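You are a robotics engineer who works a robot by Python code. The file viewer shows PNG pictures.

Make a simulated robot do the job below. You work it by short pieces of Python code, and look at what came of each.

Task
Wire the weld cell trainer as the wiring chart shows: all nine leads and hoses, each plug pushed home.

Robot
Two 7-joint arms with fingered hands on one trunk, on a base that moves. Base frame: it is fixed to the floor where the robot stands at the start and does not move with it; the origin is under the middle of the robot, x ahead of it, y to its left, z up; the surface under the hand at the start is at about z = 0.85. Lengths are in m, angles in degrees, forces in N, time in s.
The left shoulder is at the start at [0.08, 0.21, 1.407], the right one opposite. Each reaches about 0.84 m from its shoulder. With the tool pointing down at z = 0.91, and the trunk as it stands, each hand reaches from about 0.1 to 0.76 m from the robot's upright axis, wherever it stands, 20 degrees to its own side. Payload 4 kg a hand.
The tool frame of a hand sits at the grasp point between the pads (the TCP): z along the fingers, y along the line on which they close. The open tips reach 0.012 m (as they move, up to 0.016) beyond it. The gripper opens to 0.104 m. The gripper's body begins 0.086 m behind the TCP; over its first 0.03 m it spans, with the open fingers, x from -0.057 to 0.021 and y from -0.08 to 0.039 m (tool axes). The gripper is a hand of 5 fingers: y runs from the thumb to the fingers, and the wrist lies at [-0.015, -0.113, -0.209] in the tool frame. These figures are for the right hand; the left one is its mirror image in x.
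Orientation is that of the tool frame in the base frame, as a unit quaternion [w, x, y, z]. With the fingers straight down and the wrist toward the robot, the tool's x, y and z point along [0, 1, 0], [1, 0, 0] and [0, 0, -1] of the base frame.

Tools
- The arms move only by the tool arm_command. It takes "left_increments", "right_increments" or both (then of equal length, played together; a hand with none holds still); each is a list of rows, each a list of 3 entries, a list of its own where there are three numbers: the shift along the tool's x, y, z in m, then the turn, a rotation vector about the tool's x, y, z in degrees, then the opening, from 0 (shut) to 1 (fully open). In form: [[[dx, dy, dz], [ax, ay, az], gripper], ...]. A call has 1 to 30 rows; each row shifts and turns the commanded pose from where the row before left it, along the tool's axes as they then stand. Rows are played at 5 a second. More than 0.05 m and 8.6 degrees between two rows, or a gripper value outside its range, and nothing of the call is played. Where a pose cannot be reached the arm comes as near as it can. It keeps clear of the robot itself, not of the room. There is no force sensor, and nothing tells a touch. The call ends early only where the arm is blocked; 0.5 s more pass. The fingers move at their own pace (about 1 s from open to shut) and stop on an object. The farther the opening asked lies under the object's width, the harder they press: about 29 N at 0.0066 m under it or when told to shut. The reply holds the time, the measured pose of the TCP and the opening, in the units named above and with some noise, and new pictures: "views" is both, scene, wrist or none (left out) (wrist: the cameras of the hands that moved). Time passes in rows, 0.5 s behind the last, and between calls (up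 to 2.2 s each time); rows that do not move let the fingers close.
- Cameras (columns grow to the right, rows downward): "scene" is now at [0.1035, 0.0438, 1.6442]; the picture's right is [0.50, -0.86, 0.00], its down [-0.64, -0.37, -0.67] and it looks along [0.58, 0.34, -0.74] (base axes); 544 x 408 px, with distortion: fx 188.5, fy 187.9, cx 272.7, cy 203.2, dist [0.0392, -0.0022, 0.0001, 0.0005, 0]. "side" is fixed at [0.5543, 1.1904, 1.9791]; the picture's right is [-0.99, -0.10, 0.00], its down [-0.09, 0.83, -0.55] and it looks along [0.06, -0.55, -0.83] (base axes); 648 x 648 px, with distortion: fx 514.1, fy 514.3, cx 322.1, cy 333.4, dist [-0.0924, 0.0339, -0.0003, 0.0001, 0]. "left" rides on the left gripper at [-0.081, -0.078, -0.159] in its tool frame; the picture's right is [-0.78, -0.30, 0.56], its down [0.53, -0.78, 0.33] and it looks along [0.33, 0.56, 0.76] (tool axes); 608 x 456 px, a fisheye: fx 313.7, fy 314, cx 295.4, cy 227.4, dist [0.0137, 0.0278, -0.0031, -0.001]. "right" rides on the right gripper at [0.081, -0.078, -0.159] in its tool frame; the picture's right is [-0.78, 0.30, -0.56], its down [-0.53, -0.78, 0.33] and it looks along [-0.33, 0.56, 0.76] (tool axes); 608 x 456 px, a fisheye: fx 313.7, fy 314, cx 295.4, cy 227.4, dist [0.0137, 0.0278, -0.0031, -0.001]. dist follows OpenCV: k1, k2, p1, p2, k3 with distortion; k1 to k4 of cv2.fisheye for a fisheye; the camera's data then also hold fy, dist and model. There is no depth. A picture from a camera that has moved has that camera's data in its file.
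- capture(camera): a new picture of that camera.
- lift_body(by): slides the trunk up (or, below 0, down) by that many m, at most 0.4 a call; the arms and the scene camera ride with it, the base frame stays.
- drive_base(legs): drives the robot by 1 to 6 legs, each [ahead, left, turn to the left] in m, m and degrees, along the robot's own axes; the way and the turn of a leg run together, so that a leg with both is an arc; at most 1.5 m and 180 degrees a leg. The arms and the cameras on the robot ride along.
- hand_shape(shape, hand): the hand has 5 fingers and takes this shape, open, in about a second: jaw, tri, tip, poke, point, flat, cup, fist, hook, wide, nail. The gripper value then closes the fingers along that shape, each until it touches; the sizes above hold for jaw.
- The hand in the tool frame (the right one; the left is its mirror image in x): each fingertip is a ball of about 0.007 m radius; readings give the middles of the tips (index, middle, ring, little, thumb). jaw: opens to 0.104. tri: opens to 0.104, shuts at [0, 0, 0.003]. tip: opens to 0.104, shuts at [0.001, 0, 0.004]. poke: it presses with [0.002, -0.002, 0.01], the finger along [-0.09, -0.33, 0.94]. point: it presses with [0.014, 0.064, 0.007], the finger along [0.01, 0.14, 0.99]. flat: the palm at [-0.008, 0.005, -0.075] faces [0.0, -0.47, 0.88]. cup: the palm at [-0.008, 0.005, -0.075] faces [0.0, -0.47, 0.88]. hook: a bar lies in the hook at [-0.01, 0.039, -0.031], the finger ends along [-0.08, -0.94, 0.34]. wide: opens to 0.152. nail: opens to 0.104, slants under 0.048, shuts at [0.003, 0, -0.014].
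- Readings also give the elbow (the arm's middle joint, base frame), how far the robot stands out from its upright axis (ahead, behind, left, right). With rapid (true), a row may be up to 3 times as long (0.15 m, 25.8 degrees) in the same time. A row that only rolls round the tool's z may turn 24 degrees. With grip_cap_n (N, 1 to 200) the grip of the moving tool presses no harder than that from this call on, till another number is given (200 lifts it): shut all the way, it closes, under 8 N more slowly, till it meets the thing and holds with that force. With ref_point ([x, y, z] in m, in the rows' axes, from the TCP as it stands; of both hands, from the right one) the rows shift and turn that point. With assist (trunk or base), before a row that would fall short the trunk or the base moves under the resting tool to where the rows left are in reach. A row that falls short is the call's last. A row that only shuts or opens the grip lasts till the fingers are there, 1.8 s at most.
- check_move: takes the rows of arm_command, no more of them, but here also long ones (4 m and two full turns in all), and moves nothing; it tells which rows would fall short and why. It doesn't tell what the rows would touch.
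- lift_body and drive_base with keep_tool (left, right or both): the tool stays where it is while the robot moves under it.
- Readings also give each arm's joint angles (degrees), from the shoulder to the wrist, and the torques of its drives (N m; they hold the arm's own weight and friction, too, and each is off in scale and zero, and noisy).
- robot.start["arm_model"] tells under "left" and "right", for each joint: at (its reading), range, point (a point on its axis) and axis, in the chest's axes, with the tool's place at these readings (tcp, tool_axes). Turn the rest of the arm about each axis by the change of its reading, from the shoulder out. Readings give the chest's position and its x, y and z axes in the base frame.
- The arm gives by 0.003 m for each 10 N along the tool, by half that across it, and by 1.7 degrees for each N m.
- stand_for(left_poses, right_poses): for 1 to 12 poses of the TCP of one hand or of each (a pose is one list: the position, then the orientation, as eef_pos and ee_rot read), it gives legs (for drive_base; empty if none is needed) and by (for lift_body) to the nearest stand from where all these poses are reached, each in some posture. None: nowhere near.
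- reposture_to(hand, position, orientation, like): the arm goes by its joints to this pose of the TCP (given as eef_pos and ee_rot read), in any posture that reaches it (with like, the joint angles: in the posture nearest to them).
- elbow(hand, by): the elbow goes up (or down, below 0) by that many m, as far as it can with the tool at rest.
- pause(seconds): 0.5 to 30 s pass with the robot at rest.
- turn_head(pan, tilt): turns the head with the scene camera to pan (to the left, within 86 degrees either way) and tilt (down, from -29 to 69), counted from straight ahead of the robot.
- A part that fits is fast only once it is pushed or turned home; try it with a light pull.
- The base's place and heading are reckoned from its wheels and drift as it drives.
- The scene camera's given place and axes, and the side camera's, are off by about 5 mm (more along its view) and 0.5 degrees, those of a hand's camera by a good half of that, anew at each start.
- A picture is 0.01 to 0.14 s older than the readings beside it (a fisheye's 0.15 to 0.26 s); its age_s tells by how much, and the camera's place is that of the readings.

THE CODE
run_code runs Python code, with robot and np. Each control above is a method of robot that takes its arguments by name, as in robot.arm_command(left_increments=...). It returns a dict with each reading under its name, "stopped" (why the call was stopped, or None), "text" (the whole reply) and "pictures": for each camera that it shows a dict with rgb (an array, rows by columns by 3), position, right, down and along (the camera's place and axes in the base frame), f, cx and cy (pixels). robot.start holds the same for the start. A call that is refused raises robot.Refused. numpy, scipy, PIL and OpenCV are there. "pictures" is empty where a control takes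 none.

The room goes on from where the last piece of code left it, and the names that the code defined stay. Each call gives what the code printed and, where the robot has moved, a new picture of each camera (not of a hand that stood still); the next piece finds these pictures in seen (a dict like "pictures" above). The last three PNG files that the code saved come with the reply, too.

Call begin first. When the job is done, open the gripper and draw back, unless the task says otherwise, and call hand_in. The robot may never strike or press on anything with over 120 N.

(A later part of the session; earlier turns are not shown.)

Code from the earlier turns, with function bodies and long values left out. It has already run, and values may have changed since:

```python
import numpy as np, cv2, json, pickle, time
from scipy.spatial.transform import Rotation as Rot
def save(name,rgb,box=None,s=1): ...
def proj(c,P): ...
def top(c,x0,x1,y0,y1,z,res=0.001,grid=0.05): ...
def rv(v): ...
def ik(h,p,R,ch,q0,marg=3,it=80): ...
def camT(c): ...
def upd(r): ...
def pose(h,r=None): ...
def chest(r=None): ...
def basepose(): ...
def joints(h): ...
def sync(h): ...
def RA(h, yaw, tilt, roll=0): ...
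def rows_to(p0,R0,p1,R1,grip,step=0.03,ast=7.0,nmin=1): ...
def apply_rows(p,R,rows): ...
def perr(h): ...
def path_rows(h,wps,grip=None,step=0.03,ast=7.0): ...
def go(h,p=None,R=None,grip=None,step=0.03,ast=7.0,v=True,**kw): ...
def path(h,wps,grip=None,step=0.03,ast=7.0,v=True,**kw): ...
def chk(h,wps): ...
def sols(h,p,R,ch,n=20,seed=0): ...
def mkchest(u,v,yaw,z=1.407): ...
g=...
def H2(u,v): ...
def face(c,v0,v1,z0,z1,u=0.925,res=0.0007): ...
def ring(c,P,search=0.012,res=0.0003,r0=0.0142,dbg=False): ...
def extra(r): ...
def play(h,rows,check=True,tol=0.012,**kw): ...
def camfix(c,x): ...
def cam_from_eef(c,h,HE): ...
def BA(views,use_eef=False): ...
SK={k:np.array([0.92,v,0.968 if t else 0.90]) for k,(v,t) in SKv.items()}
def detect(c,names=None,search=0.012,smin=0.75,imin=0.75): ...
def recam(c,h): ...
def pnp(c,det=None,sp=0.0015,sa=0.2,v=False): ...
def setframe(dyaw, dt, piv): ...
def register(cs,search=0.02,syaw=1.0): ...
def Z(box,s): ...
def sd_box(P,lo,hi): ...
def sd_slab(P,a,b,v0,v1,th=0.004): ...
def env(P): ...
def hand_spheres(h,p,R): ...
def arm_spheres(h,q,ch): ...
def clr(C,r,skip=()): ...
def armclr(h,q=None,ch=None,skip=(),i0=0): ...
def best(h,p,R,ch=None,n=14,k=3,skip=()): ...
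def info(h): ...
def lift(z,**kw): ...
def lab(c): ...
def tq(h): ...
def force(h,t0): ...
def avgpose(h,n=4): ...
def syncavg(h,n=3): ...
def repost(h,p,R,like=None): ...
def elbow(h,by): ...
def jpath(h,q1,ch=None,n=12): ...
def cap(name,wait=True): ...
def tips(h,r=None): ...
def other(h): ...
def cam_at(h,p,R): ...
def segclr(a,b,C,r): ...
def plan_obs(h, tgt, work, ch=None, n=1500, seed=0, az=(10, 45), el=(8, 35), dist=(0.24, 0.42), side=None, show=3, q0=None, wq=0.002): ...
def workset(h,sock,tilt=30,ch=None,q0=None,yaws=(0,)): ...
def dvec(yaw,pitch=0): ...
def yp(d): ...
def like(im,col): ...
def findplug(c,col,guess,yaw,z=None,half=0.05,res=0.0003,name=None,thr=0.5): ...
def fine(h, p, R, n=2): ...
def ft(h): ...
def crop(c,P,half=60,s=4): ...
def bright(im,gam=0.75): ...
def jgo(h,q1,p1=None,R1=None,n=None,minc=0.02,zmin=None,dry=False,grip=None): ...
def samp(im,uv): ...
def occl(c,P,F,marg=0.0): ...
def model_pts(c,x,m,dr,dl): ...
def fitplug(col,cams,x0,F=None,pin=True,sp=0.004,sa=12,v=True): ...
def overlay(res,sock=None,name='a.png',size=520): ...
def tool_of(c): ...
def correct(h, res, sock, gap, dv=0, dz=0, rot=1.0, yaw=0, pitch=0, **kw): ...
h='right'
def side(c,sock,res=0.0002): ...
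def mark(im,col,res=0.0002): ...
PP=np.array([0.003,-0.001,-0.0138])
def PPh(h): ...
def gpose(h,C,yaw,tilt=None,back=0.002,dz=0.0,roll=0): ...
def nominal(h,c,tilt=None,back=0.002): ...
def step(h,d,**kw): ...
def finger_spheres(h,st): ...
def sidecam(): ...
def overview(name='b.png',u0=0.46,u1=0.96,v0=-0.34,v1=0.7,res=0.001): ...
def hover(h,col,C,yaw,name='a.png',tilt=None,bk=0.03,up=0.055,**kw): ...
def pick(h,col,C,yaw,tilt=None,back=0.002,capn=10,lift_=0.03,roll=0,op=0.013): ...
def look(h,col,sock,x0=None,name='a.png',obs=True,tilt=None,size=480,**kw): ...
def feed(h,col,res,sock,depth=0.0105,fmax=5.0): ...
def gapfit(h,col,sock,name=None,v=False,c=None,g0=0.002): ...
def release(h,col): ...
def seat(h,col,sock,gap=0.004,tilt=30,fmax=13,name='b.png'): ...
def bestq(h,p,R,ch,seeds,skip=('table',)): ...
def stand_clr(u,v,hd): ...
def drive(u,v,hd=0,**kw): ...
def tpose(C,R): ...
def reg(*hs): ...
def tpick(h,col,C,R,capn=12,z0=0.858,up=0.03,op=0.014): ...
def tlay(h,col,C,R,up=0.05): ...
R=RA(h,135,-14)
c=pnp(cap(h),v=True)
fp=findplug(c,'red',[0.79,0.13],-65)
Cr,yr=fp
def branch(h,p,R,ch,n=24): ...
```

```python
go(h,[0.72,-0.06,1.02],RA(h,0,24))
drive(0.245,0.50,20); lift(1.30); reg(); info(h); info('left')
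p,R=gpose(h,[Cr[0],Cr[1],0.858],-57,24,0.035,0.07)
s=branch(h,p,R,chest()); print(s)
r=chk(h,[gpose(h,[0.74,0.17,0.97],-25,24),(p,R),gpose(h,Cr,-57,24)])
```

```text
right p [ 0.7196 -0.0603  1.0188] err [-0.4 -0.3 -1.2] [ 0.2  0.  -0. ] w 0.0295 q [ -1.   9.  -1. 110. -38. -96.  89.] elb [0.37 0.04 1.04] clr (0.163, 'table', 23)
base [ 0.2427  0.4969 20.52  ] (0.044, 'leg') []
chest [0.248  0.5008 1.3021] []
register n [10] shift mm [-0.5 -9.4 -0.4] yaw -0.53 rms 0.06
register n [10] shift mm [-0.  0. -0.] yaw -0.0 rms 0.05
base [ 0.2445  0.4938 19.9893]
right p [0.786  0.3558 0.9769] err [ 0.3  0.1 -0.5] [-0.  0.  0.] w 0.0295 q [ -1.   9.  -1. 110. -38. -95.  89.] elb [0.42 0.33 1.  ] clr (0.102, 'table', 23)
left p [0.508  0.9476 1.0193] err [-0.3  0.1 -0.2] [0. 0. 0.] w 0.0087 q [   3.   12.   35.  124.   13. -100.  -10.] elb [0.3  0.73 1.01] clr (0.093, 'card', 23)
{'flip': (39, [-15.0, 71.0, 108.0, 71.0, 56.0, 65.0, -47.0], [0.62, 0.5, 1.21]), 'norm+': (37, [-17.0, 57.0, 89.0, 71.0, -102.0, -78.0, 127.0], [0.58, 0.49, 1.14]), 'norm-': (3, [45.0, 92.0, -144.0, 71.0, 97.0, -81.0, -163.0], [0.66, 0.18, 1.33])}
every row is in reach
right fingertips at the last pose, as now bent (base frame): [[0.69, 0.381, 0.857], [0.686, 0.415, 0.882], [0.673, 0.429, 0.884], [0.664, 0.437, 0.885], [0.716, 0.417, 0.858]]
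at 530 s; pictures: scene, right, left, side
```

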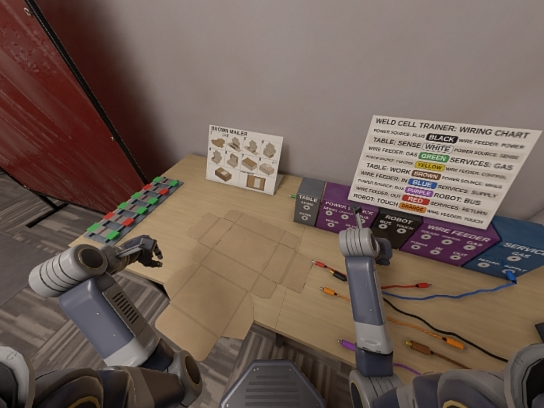

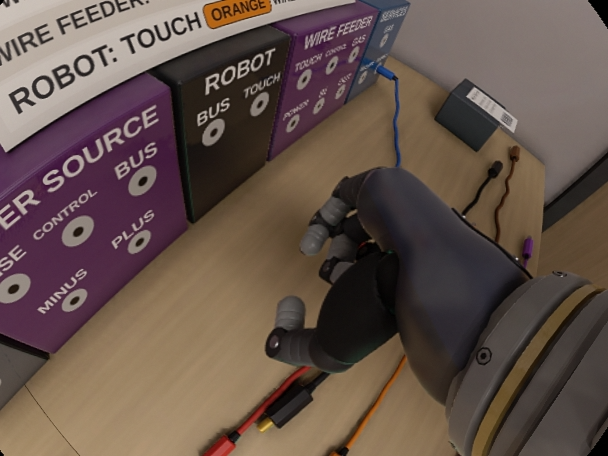

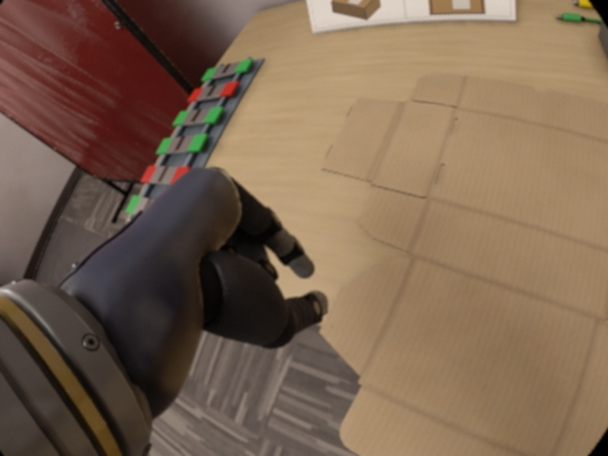

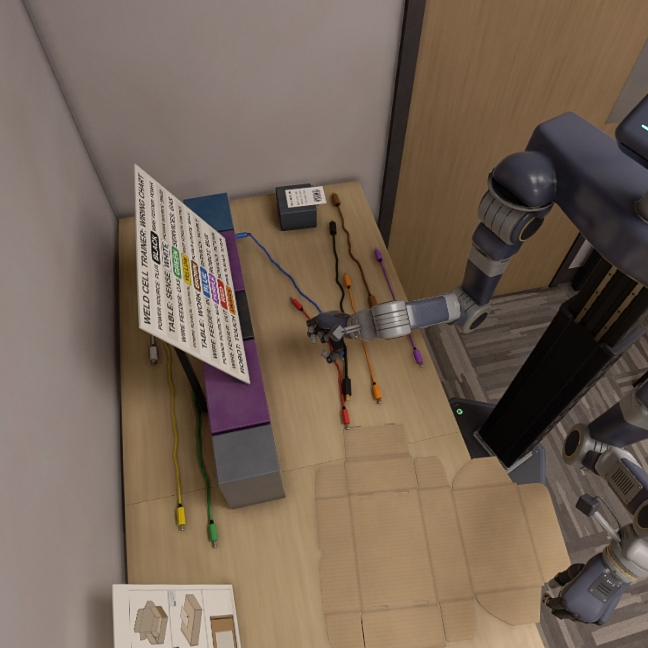

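```python
go(h,*gpose(h,[0.74,0.17,0.97],-25,24))
fp=hover(h,'red',Cr,-57,tilt=24)
pick(h,'red',fp[0],fp[1]+7,tilt=24)
c=cap(h); save('b.png',bright(c['rgb']),(210,200,370,340),4)
```

```text
right p [0.7404 0.1678 0.9555] err [ 0.1 -1.  -0.7] [ 0.1  0.1 -0.1] w 0.0295 q [  12.   11.   12.  103.  -46. -102.  104.] elb [0.43 0.34 1.  ] clr (0.099, 'table', 23)
right p [0.7757 0.1505 0.8994] err [ 0.  -0.5  0.2] [-0.1  0.2 -0.1] w 0.0292 q [  13.   30.   17.   68.  -51. -108.  136.] elb [0.53 0.35 1.03] clr (0.046, 'boxes', 14)
pnp n 3 rms 0.011 dp mm [-1.2 -1.9 -0.9] da [-0.04  0.08 -0.03]
red at [0.791  0.129  0.8574] yaw -64.7 len 36.7 wid 17.5
dz 0.0025 tips z [0.861  0.8608] F [ 0.7 -1.2 -4.5]
held (0.0152, [0.0029, 0.0143, -0.0145], [0.0022, -0.0114, -0.0169])
right p [0.7927 0.1279 0.8759] err [ 1.4 -1.   0.7] [ 0.  -0.  -0.5] w 0.014 q [  17.   33.   18.   58.  -52. -102.  139.] elb [0.54 0.34 1.04] clr (0.02, 'boxes', 14)
lifted (0.014, [0.0029, 0.0143, -0.0145], [0.0033, -0.012, -0.0166])
at 545 s; pictures: scene, right, side, a.png, b.png
```

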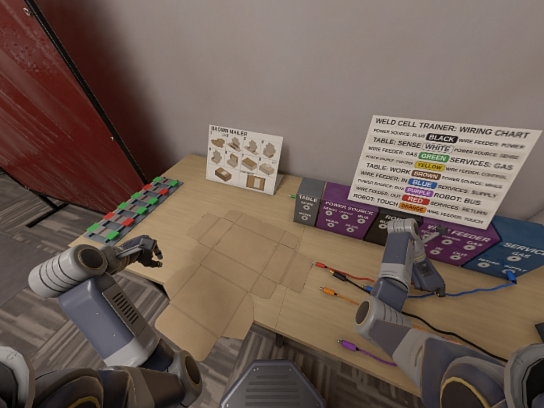

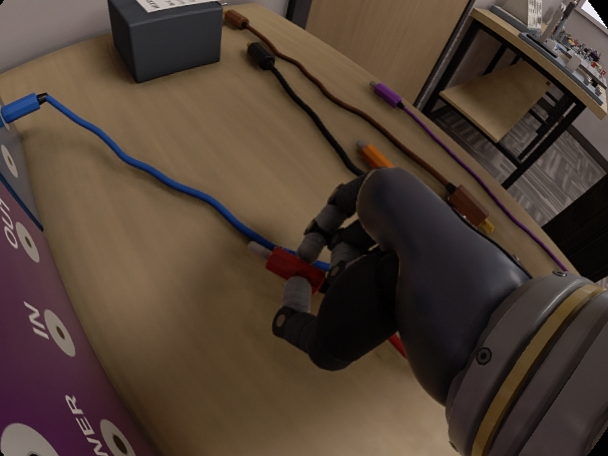

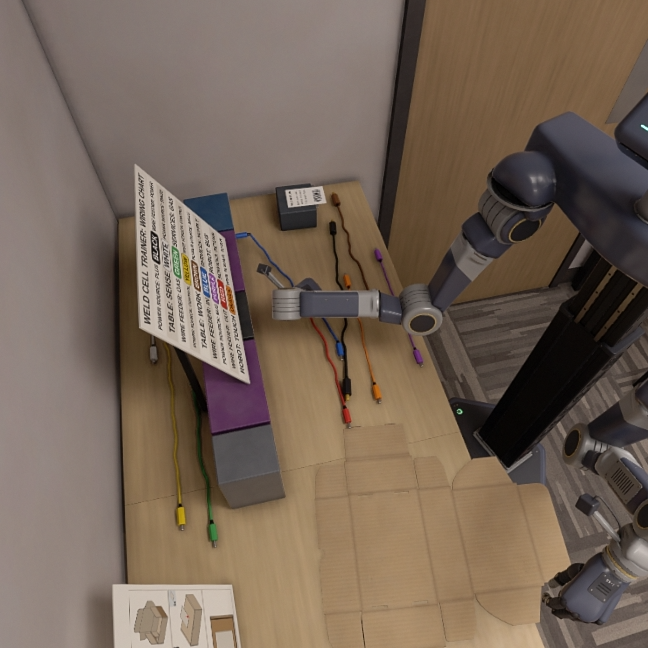

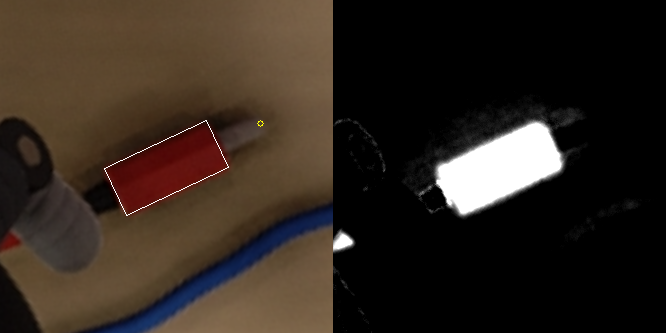

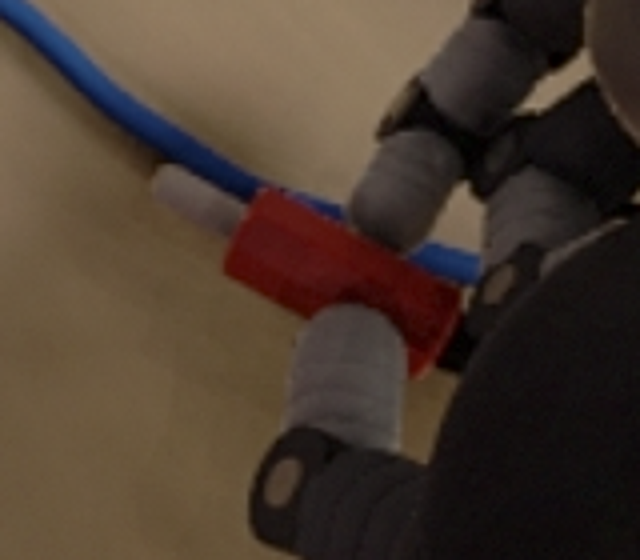

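```python
path(h,[gpose(h,[0.80,0.08,0.888],-30,24),gpose(h,[0.825,0.0,0.892],-5,23)],step=0.012,ast=4); print(ft(h))
drive(0.26,0.27,0,keep_tool='right'); lift(1.34,keep_tool='both'); info(h); print(ft(h)); reg()
c=cap(h); save('b.png',bright(c['rgb']),(210,200,370,340),4)
```

```text
right p [ 0.8267 -0.0031  0.8789] err [ 1.2 -2.   0.8] [-0.3  0.1 -0.2] w 0.0126 q [ 39.  25.  18.  70. -32. -59.  73.] elb [0.5  0.29 1.02] clr (0.05, 'boxes', 15)
(0.0126, [0.003, 0.0133, -0.014], [0.0033, -0.012, -0.0166])
base [ 0.2642  0.2698 -0.5107] (0.047, 'leg') []
chest [0.2668 0.2709 1.3391] []
right p [ 0.8253 -0.0101  0.8792] err [0. 0. 0.] [0. 0. 0.] w 0.0128 q [ -5.  23.  -4.  65. -41. -80. 116.] elb [0.44 0.07 1.06] clr (0.052, 'boxes', 15)
(0.0128, [0.003, 0.0133, -0.014], [0.0033, -0.012, -0.0166])
register n [5] shift mm [-0.5  8.8 -1.3] yaw 0.5 rms 0.08
register n [5] shift mm [ 0.  -0.  -0.1] yaw 0.01 rms 0.06
base [ 0.2635  0.2728 -0.0044]
at 559 s; pictures: scene, right, left, side, b.png
```

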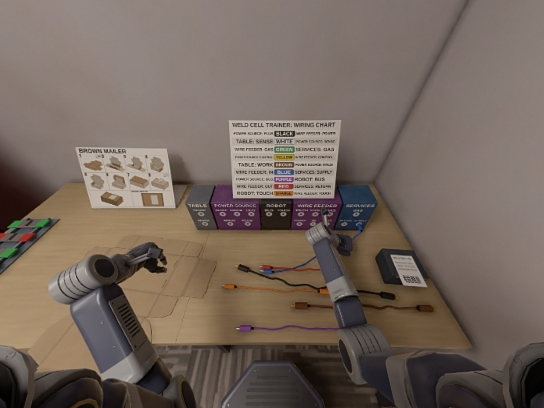

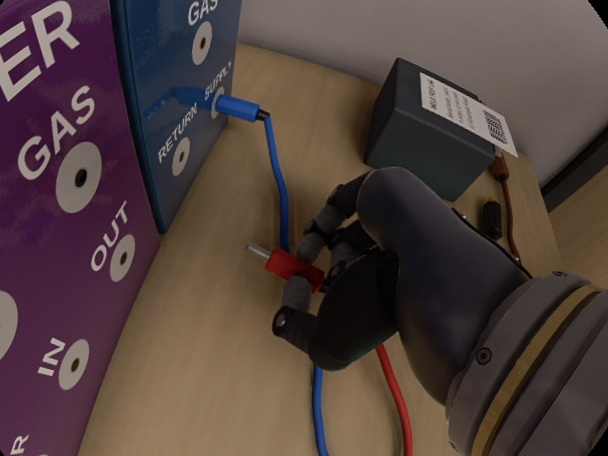

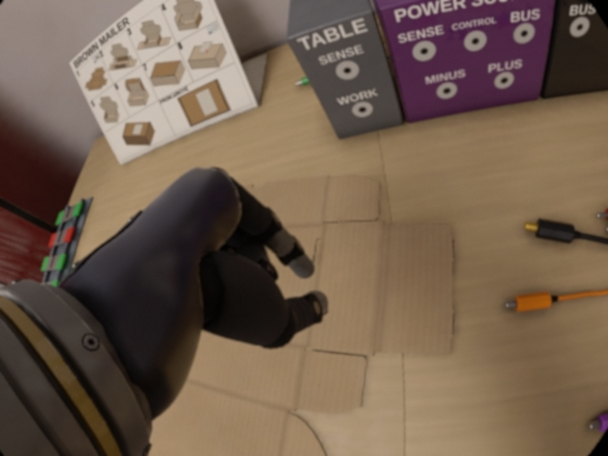

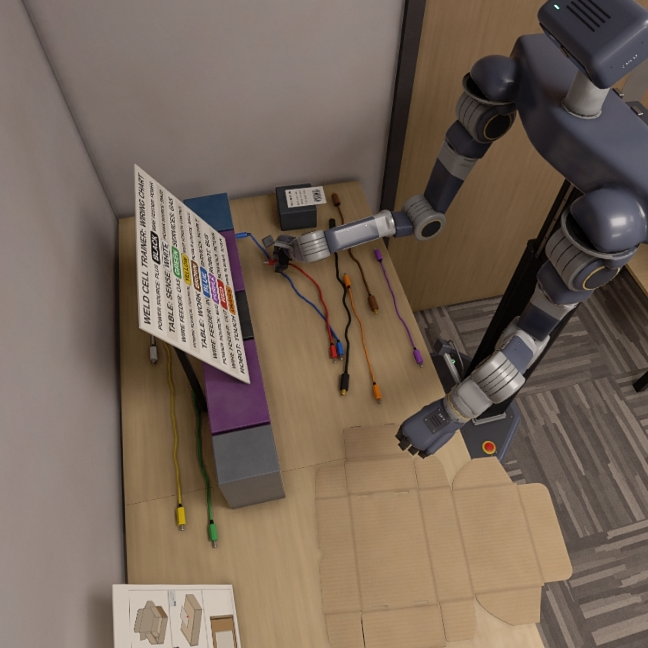

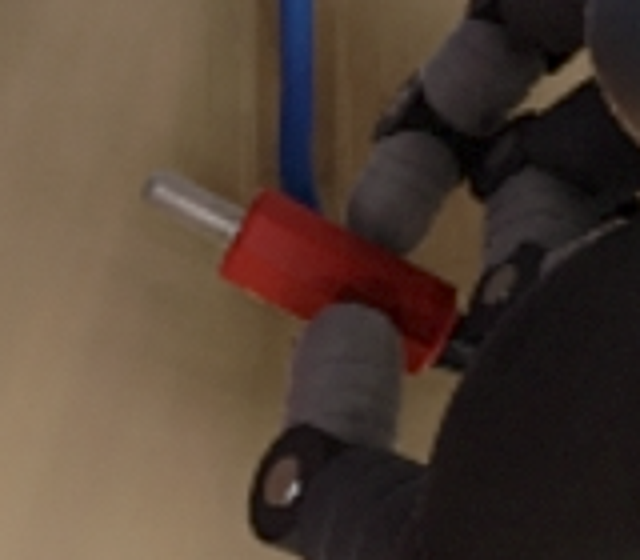

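```python
lib19=r'''
ROBS=np.array([[-0.9883,-0.1521,-0.0088],[0.0478,-0.2551,-0.9657],[0.1446,-0.9549,0.2594]]); ROBS=Rot.from_matrix(ROBS).as_matrix()
def observe(sock,off=(-0.225,0.205,0.06),R=None,el=0):
    R=ROBS if R is None else R; Q=rv([el,0,0]); S=SK[sock]-[0.03,0,0]
    p=S+Q@(np.array(off)+[0.03,0,0]); R=Q@R
    q,e=ik('left',p,R,chest(),[-45,22,50,62,51,-90,85],marg=5)
    if e>1e-3: raise RuntimeError('observer pose not reached')
    if np.linalg.norm(g.cmd['left'][0]-p)<0.15 and np.degrees(Rot.from_matrix(g.cmd['left'][1]@R.T).magnitude())<25: go('left',p,R)
    else: jgo('left',q,p,R,zmin=max(0.99,p[2]),grip=0.1)
def park_left(dv=0.42,du=0.40,z=1.03):
    b=basepose(); Q=rv([0,0,b[2]]); p=np.array([b[0],b[1],0])+Q@np.array([du,dv,0])+[0,0,z]; R=Q@RA('left',-70,10)
    if g.cmd['left'][0][2]<1.0: go('left',g.cmd['left'][0]+[0,0.04,0.05],v=False)
    q,e=ik('left',p,R,chest(),[15,20,43,108,16,-99,-31]); jgo('left',q,p,R,zmin=1.0)
def align(h,col,sock,tilt=None,g1=0.018,g2=0.004,first=True):
    res=look(h,col,sock,tilt=tilt,name='a.png')
    if abs(res['x'][3])>20 or abs(res['x'][4])>14: print('large angle'); return None
    correct(h,res,sock,g1,v=False); res=look(h,col,sock,name=None)
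    correct(h,res,sock,g2,rot=0.7,v=False); info(h); res=look(h,col,sock,name='b.png')
    return res
'''
open('lib19.py','w').write(lib19); exec(lib19)
go(h,*gpose(h,SK['S.return']+[-0.066,0,0.002],4,23),step=0.012,ast=4)
observe('S.return'); g.inhand=None
res=align(h,'red','S.return',tilt=24)
```

```text
right p [ 0.8559 -0.0557  0.8889] err [ 1.2 -0.7  0.8] [-0.1 -0.1 -0.1] w 0.0128 q [  3.  24.  -2.  66. -37. -69. 100.] elb [0.45 0.06 1.06] clr (0.043, 'boxes', 15)
way: clearance (0.048, 'table', 1) to other arm 0.076 lowest 0.96
left p [0.6928 0.1494 0.9603] err [-2.2 -1.6  0.3] [-0.2  0.2  0.1] w 0.0087 q [-36.  18.  29.  64.  61. -83.  91.] elb [0.4  0.43 1.05] clr (0.084, 'table', 12)
fit C [ 0.8545 -0.0574  0.8997] yaw 0.3 pitch 6.9 sd [0.4 0.2 0.3] [0.8 1.4] n [(15, 5), (11, 0)] dr,dl [-0.3  0.1 -0.1  0. ] rms 0.25
  tip-socket mm [-34.6  -3.3   3.5] in hand [0.2 3.  3.2] [0.959 0.063 0.278] w 0.0117 rings [4, 4]
correct: turn 7.0 shift [15.1  3.4  0.3]
fit C [ 0.8725 -0.0542  0.9002] yaw -2.2 pitch 1.7 sd [0.3 0.4 0.8] [1.7 3.1] n [(15, 5), (11, 0)] dr,dl [-0.3 -0.5 -0.  -0.7] rms 0.44
  tip-socket mm [-16.5  -1.3   1.2] in hand [1.5 3.3 3.6] [0.964 0.102 0.245] w 0.0117 rings [3, 4]
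correct: turn 1.9 shift [12.1  0.5 -0.5]
right p [ 0.8824 -0.0514  0.887 ] err [ 0.5 -0.4 -0.9] [ 0.  -0.2 -0.2] w 0.0117 q [  2.  35.  -2.  52. -36. -72.  96.] elb [0.5  0.06 1.08] clr (0.006, 'boxes', 15)
fit C [ 0.8855 -0.0547  0.8988] yaw -2.1 pitch -1.7 sd [0.4 0.4 0.8] [1.8 3.4] n [(15, 3), (10, 0)] dr,dl [-0.2 -0.  -0.  -0.7] rms 0.17
  tip-socket mm [-3.5 -1.9 -2.1] in hand [1.  4.2 5.2] [0.951 0.123 0.285] w 0.0117 rings [1, 4]
at 568 s; pictures: scene, right, left, side, a.png, b.png
```

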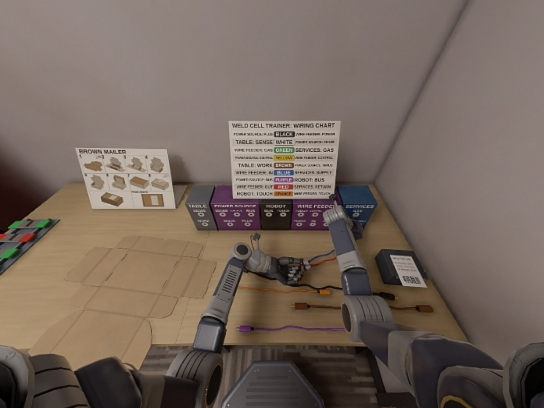

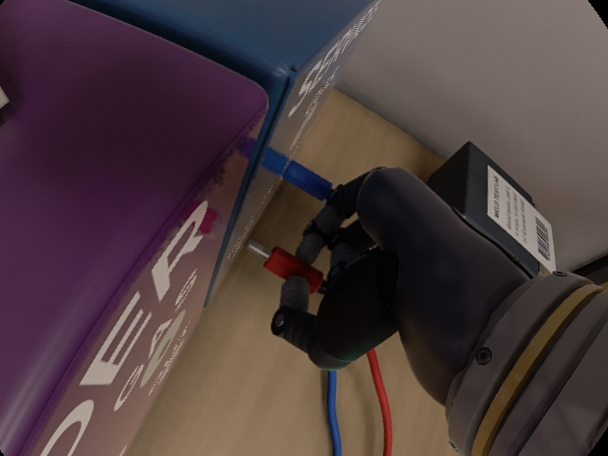

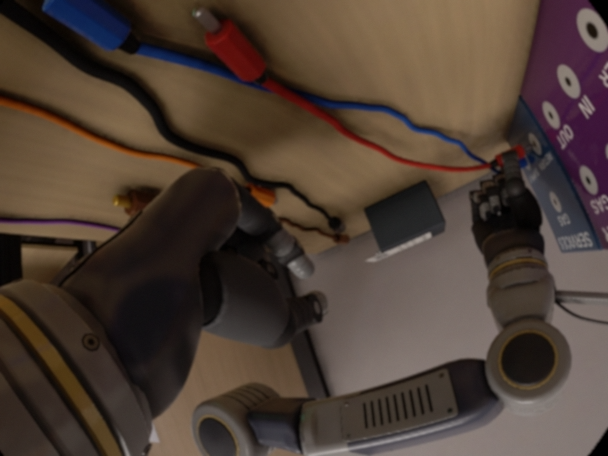

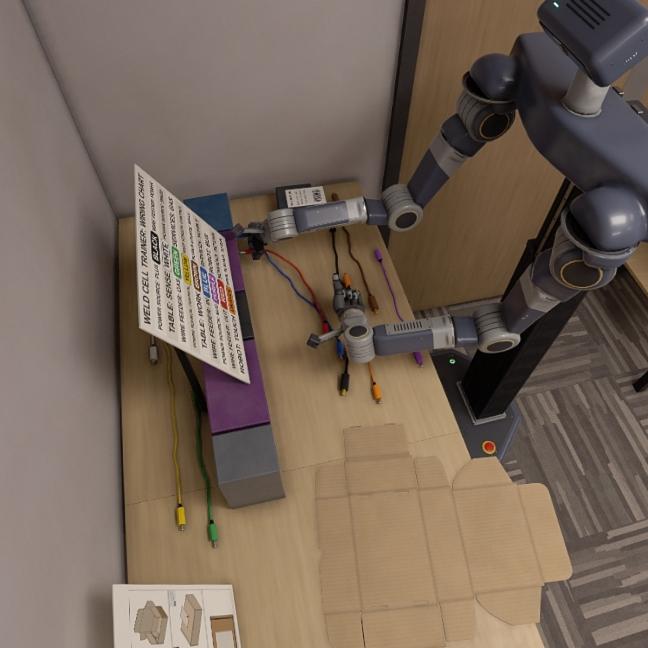

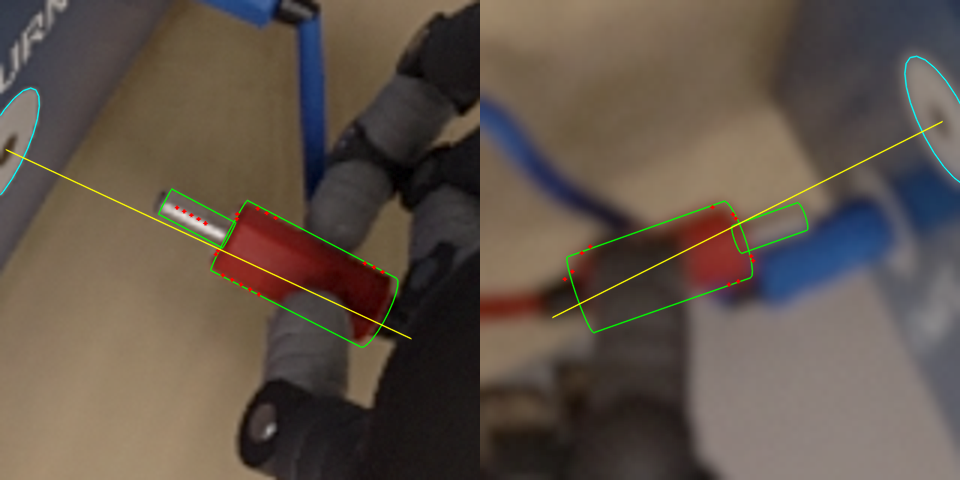

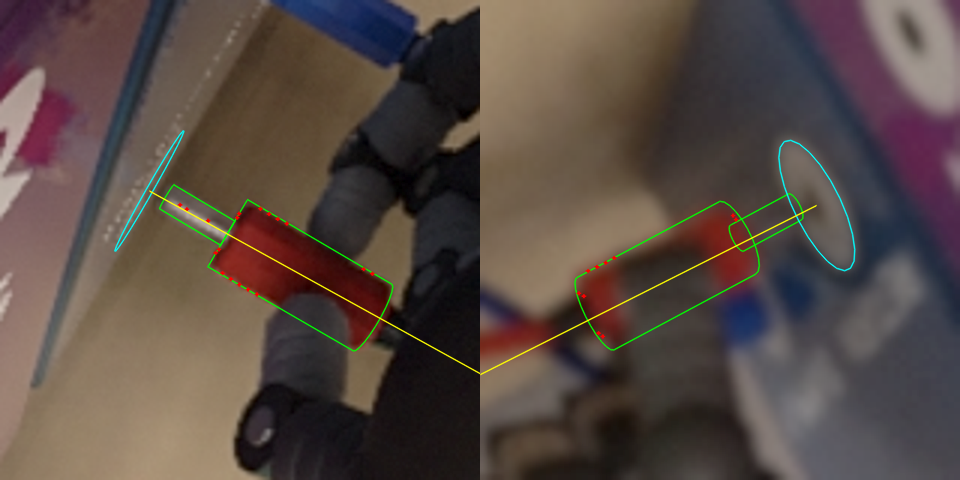

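```python
def showF(cams,h='right'):
    F=finger_spheres(h,cams[0]['st']); ims=[]
    for c in cams:
        P=tool_of(cams[0])[0]+tool_of(cams[0])[1]@PP; ppm=c['f']/np.linalg.norm(P-c['position']); half=int(0.045*ppm); s=int(300/half)
        im,(x0,y0,s)=crop(c,P,300//s,s); im=cv2.resize(bright(im),(600,600)); k=600/(2*(300//s))
        for C,r in zip(*F):
            uv=(proj(c,C)-[x0,y0]+.5)*k; cv2.circle(im,(int(uv[0]),int(uv[1])),int(r*c['f']/np.linalg.norm(C-c['position'])*k),(0,255,0),1)
        ims.append(im)
    save('a.png',np.hstack(ims))
showF(res['cams'])
```

```text
at 568 s; pictures: a.png
```

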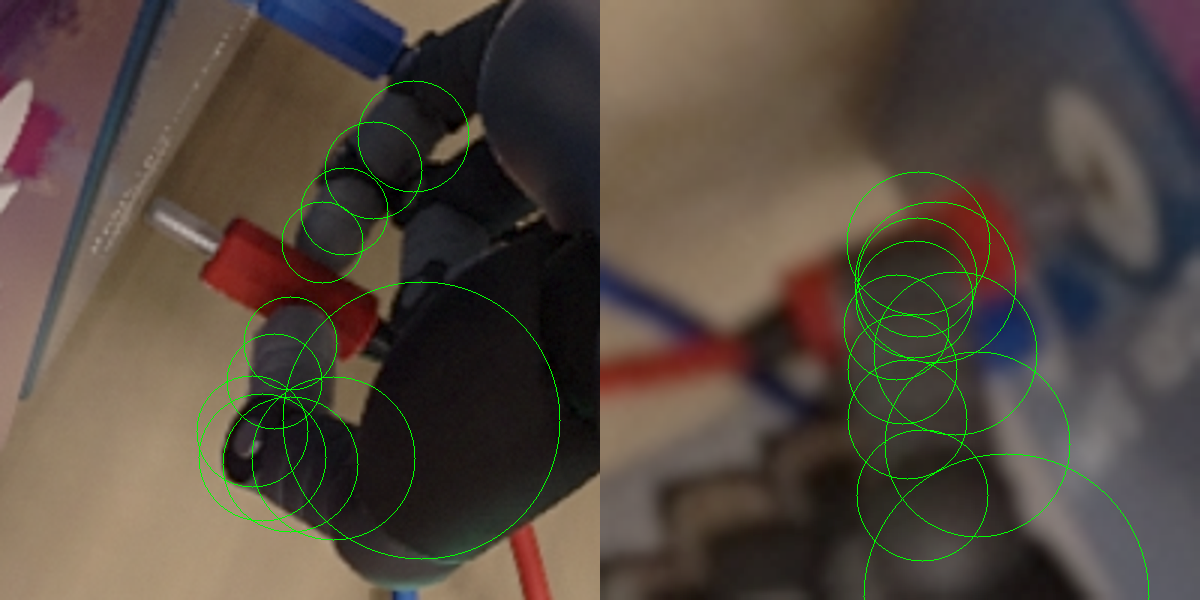

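```python
lib20=r'''
def finger_spheres(h,st):
    p,R=pose(h,st); f=np.array(st[h+'_fingertips']); S=[];r=[]; mx=np.array([1 if h=='right' else -1,1,1])
    for tip,pts in [(f[4],[((0,0,0),.0078),((-.0005,-.008,0),.008),((-.001,-.016,-.001),.0085),((-.003,-.018,-.010),.0088),((-.006,-.019,-.022),.0098),((-.011,-.018,-.045),.016)]),
                    (f[0],[((0,0,0),.0072),((0,.005,-.005),.0075),((0,.012,-.012),.009),((0,.016,-.022),.010)])]:
        for o,rr in pts: S.append(tip+np.array(o)*mx); r.append(rr)
    return p+np.array(S)@R.T,np.array(r)
'''
open('lib20.py','w').write(lib20); exec(lib20)
src=open('lib14.py').read()
src=src.replace("x=np.r_[x0,np.zeros(2*len(cams))]","x=np.r_[x0,np.concatenate([[-0.0005,-0.0006] if c.get('h')=='left' else [-0.0001,-0.0003] for c in cams])]").replace("[0.0004,0.0006]*len(cams)","[0.00025,0.0005]*len(cams)").replace("np.linspace(-1,1,15)*(m['L']/2-0.0028)","np.linspace(-1,1,19)*(m['L']/2-0.0024)").replace("~occl(c,P,F,0.0008)","~occl(c,P,F,0.0005)")
a=src.index('def finger_spheres'); b=src.index('def occl'); src=src[:a]+src[b:]; src=src[:src.index('def nominal')]
open('lib14.py','w').write(src); exec(src)
res=look(h,'red','S.return',name='b.png',size=600)
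```

```text
fit C [ 0.885  -0.0547  0.8991] yaw 0.5 pitch 3.3 sd [0.1 0.1 0.2] [0.6 1. ] n [(27, 4), (23, 0)] dr,dl [-0.3 -0.2 -0.4 -0.4] rms 0.39
  tip-socket mm [-4.  -0.4  0.9] in hand [0.7 4.  4.9] [0.976 0.078 0.202] w 0.0117 rings [1, 4]
at 569 s; pictures: scene, side, b.png
```

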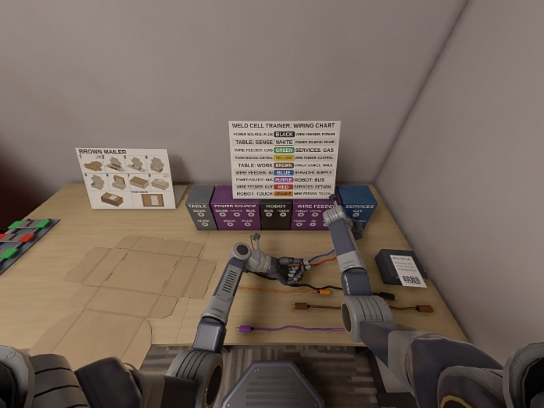

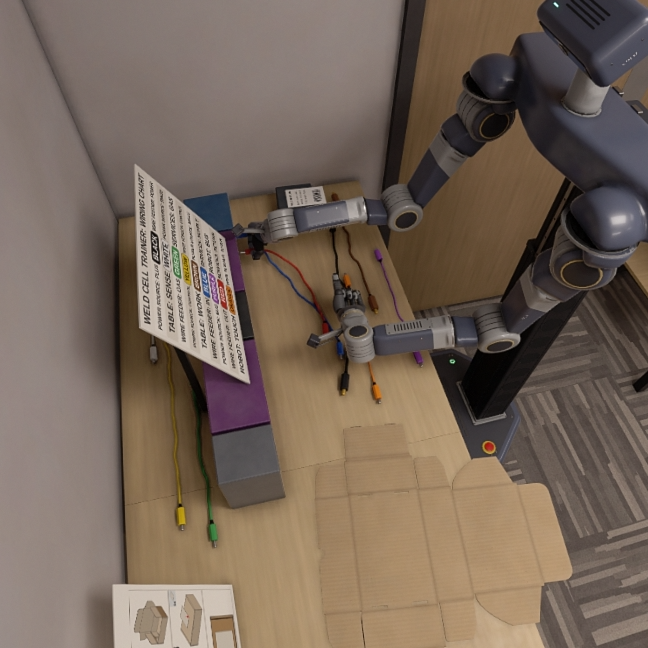

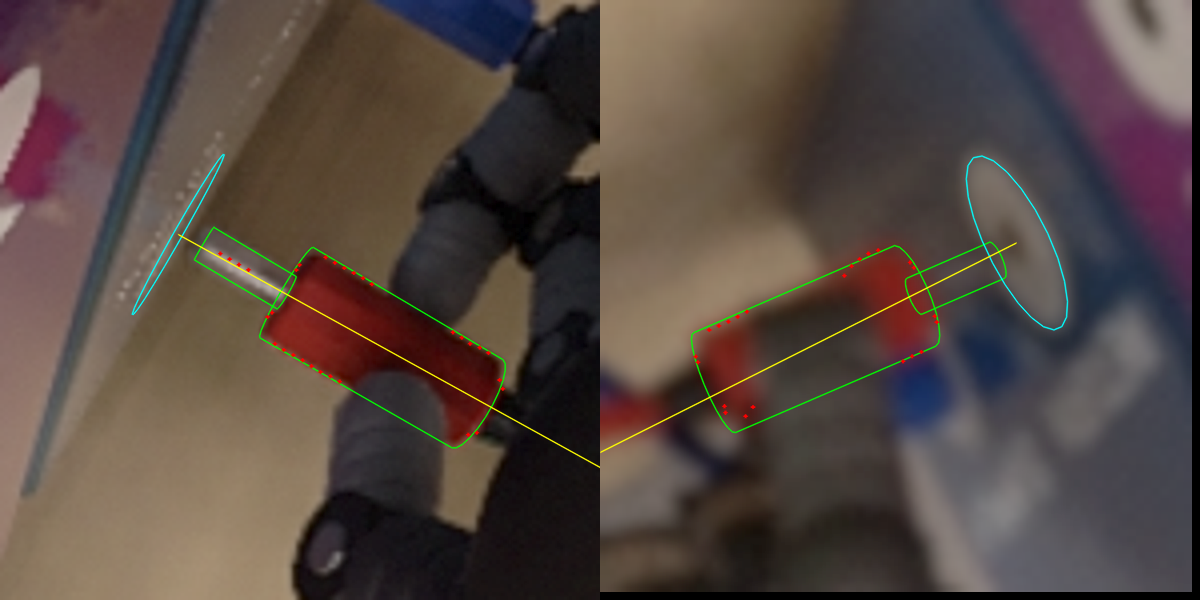

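```python
h='right'
res=look(h,'red','S.return',name='a.png'); info(h)
import inspect
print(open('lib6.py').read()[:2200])
```

```text
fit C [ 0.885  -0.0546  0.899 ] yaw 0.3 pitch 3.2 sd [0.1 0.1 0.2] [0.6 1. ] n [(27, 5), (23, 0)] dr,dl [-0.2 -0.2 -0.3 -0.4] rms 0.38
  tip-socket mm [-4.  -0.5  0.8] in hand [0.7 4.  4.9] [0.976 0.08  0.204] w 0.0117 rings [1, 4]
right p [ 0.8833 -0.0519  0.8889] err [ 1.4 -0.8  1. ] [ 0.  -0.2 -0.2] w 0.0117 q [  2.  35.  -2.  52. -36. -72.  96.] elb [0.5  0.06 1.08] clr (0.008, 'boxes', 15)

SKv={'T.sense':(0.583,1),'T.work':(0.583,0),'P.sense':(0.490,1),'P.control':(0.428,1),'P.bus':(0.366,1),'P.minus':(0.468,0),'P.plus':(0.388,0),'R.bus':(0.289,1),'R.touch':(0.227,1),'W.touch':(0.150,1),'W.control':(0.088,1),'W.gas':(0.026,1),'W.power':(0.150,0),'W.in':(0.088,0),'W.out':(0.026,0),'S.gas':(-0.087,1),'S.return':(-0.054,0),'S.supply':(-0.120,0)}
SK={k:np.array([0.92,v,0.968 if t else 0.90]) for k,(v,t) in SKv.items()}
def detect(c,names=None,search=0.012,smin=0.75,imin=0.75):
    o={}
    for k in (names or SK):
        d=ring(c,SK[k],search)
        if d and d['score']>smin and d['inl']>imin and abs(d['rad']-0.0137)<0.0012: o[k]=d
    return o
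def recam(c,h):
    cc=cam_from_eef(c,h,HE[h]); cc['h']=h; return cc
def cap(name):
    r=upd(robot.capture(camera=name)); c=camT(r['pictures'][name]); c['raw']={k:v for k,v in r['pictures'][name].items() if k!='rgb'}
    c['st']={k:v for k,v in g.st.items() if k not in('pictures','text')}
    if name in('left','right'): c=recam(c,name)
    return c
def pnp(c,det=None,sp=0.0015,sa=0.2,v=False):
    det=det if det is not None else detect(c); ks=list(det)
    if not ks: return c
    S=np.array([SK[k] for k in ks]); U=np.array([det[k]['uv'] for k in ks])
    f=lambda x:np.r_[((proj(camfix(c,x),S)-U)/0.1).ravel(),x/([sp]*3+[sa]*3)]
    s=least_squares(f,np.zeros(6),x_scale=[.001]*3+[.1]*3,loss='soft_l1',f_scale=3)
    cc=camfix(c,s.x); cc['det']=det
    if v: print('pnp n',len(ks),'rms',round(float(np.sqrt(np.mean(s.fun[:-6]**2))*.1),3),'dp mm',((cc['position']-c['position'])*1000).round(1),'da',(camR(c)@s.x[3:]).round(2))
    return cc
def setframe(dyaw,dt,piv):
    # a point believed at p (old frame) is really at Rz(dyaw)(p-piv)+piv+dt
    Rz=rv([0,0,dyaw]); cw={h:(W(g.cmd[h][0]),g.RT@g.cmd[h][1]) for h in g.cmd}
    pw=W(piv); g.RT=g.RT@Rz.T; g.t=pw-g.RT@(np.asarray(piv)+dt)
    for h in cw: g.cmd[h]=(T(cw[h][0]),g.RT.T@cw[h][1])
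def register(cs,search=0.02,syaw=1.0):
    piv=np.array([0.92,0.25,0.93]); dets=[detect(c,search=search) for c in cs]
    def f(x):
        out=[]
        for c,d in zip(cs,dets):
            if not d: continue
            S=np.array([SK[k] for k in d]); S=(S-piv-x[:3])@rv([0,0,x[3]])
at 569 s; pictures: scene, side, a.png
```

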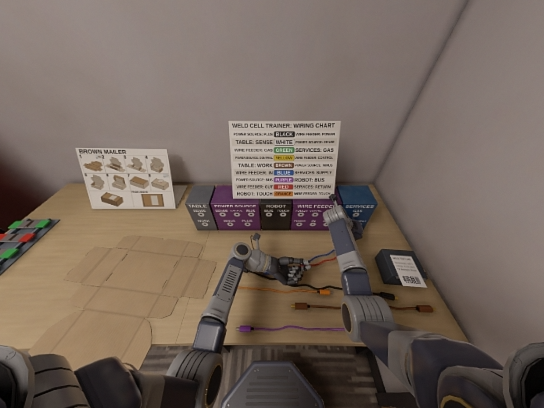

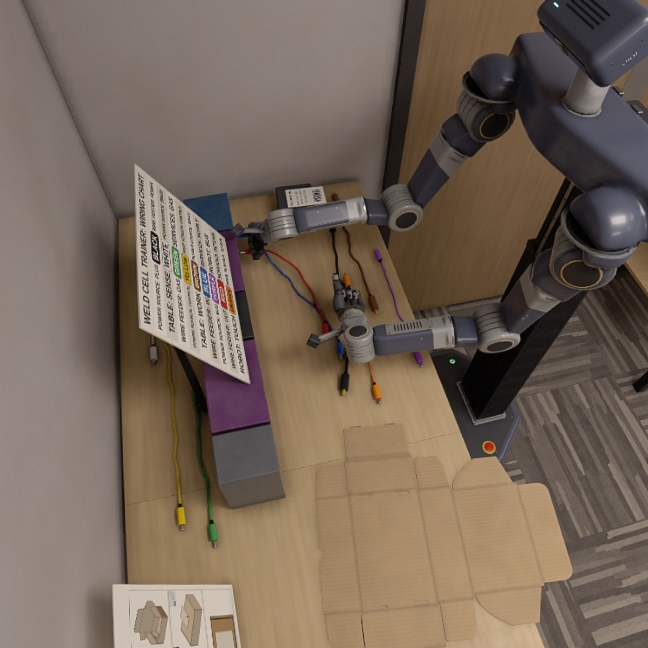

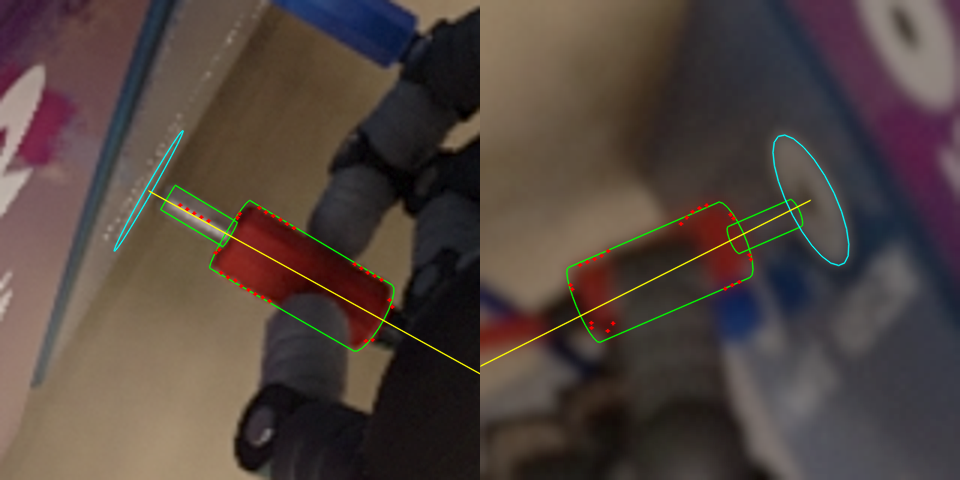

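```python
p,R=g.cmd[h]
for du in [0,0.008,0.016]:
    C,r=hand_spheres(h,p+[du,0,0],R); print(du,C[15].round(3),{k:round(float((d-r).min()),3) for k,d in env(C).items() if k in('boxes','chart')})
d=feed(h,'red',res,'S.return'); print(d)
res2=look(h,'red','S.return',name='a.png')
```

```text
0 [0.913 0.035 1.073] {'boxes': 0.008, 'chart': 0.013}
0.008 [0.921 0.035 1.073] {'boxes': 0.007, 'chart': 0.006}
0.016 [0.929 0.035 1.073] {'boxes': 0.007, 'chart': -0.001}
feed need 14.0 [(1.5, -0.2), (3.0, -0.6), (5.5, 0.3), (6.6, 0.2), (7.6, 2.3), (9.6, 3.3), (11.1, 2.2), (12.1, 3.9), (14.0, 3.8)] 0.0119
0.010537433931581741
fit C [ 0.8963 -0.053   0.8983] yaw -1.0 pitch 2.9 sd [0.3 0.4 0.2] [1.6 0.9] n [(13, 0), (21, 0)] dr,dl [-0.4 -0.5 -0.5 -0.7] rms 0.27
  tip-socket mm [ 7.4  0.4 -0.1] in hand [-1.5  3.4  3. ] [0.974 0.102 0.204] w 0.0119 rings [0, 4]
at 575 s; pictures: scene, right, side, a.png
```

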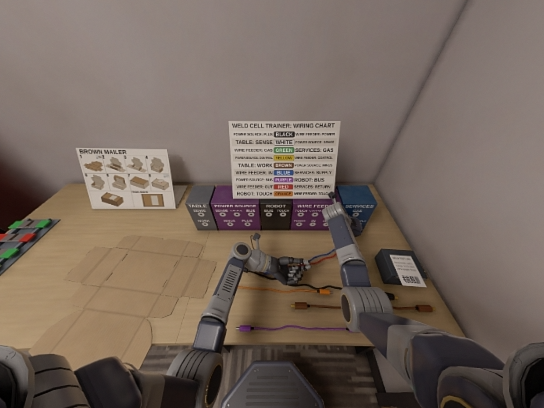

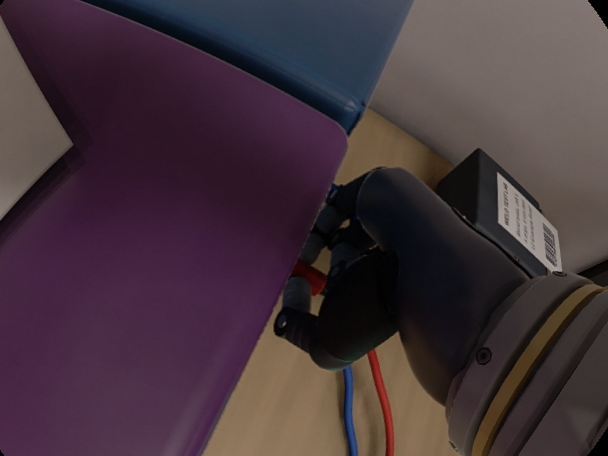

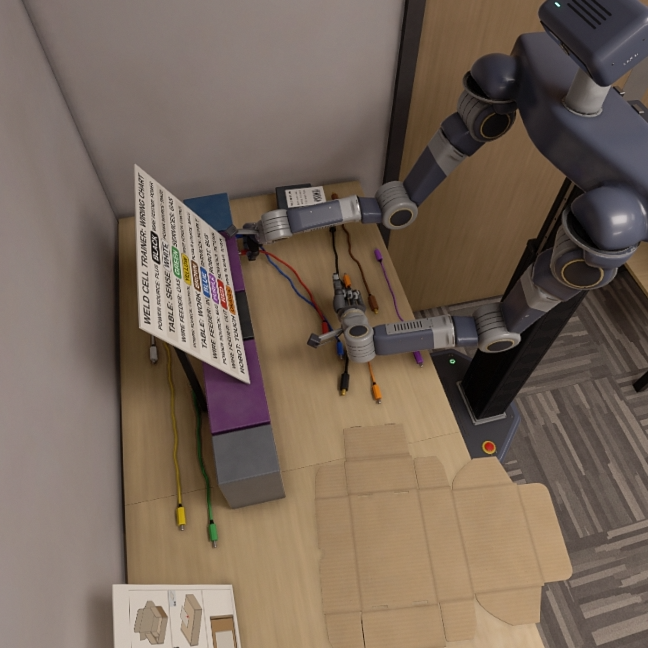

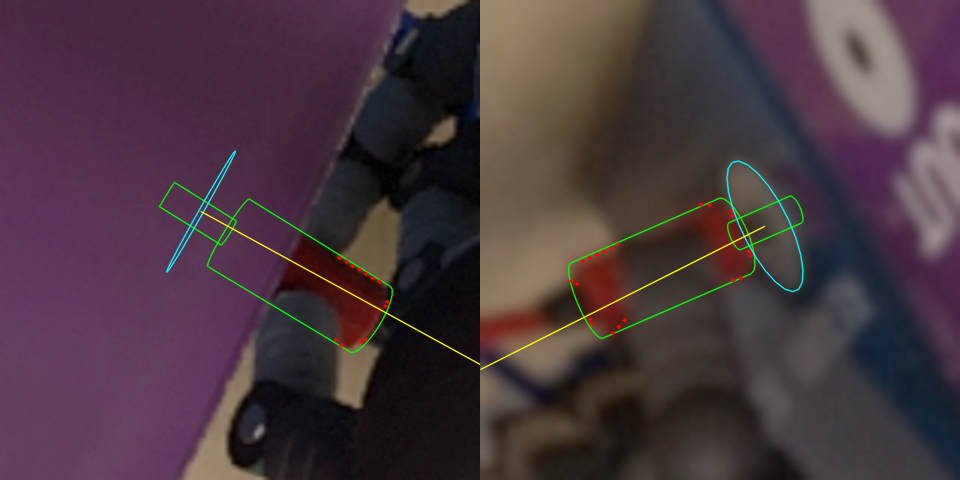

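```python
t0=tq(h); step(h,[0.002,0,0],check=False); print(force(h,t0).round(1),ft(h)[0])
release(h,'red')
print(gapfit(h,'red','S.return','a.png',v=True,g0=0.005)[0]); info(h)
```

```text
[ 0.9 -0.4 -0.2] 0.0119
fit C [ 0.8964 -0.0528  0.8999] yaw -2.3 pitch -0.2 sd [0.2 0.2 0.4] [0.8 1.9] n [(46, 0)] dr,dl [-0.4  0.8] rms 0.22
6.7
right p [ 0.8658 -0.0533  0.9132] err [-0.7 -2.7  0.1] [ 0.1 -0.1  0.1] w 0.0274 q [  3.  32.  -1.  62. -35. -77.  92.] elb [0.49 0.06 1.08] clr (0.038, 'boxes', 15)
at 580 s; pictures: scene, right, side, a.png
```

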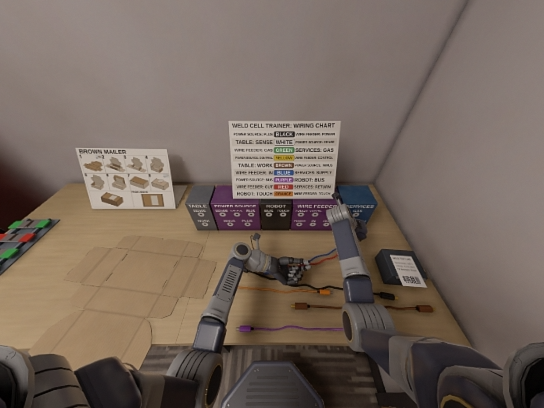

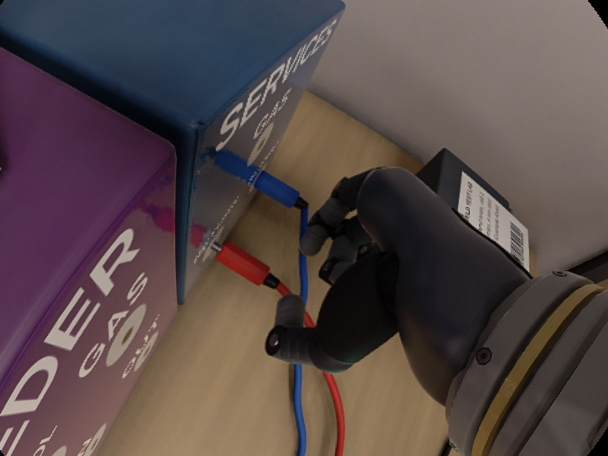

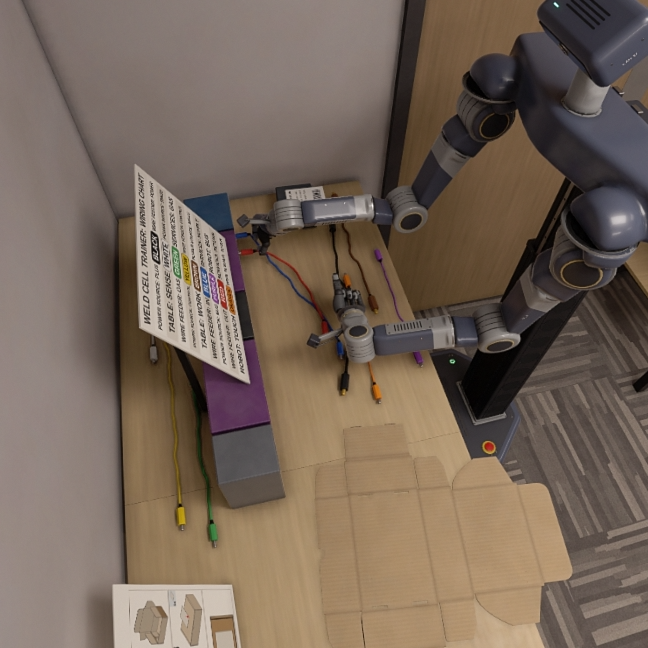

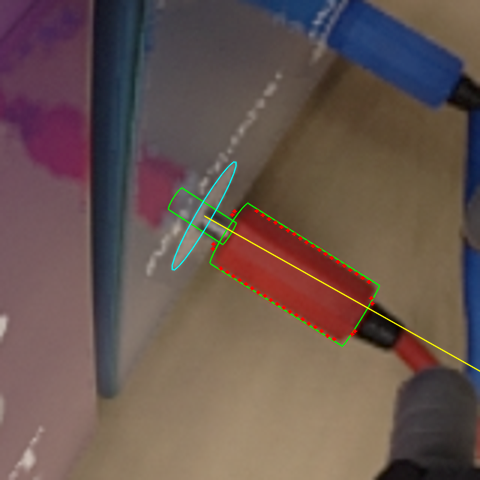

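```python
seat(h,'red','S.return',gap=0.0062); info(h)
```

```text
seat [(0.6, 2.3), (1.8, 2.9), (2.0, 3.7), (2.5, 7.7), (3.9, 8.2), (4.0, 10.0), (4.2, 10.6), (4.4, 13.7)] w 0.004 0.0045
gap pushed 4.9 after 4.2
right p [ 0.8584 -0.0546  0.9387] err [-1.   0.9 -1. ] [ 0.1 -0.2  0. ] w 0.0259 q [  2.  23.  -1.  75. -39. -71. 104.] elb [0.44 0.06 1.06] clr (0.09, 'boxes', 15)
at 597 s; pictures: scene, right, side, b.png
```

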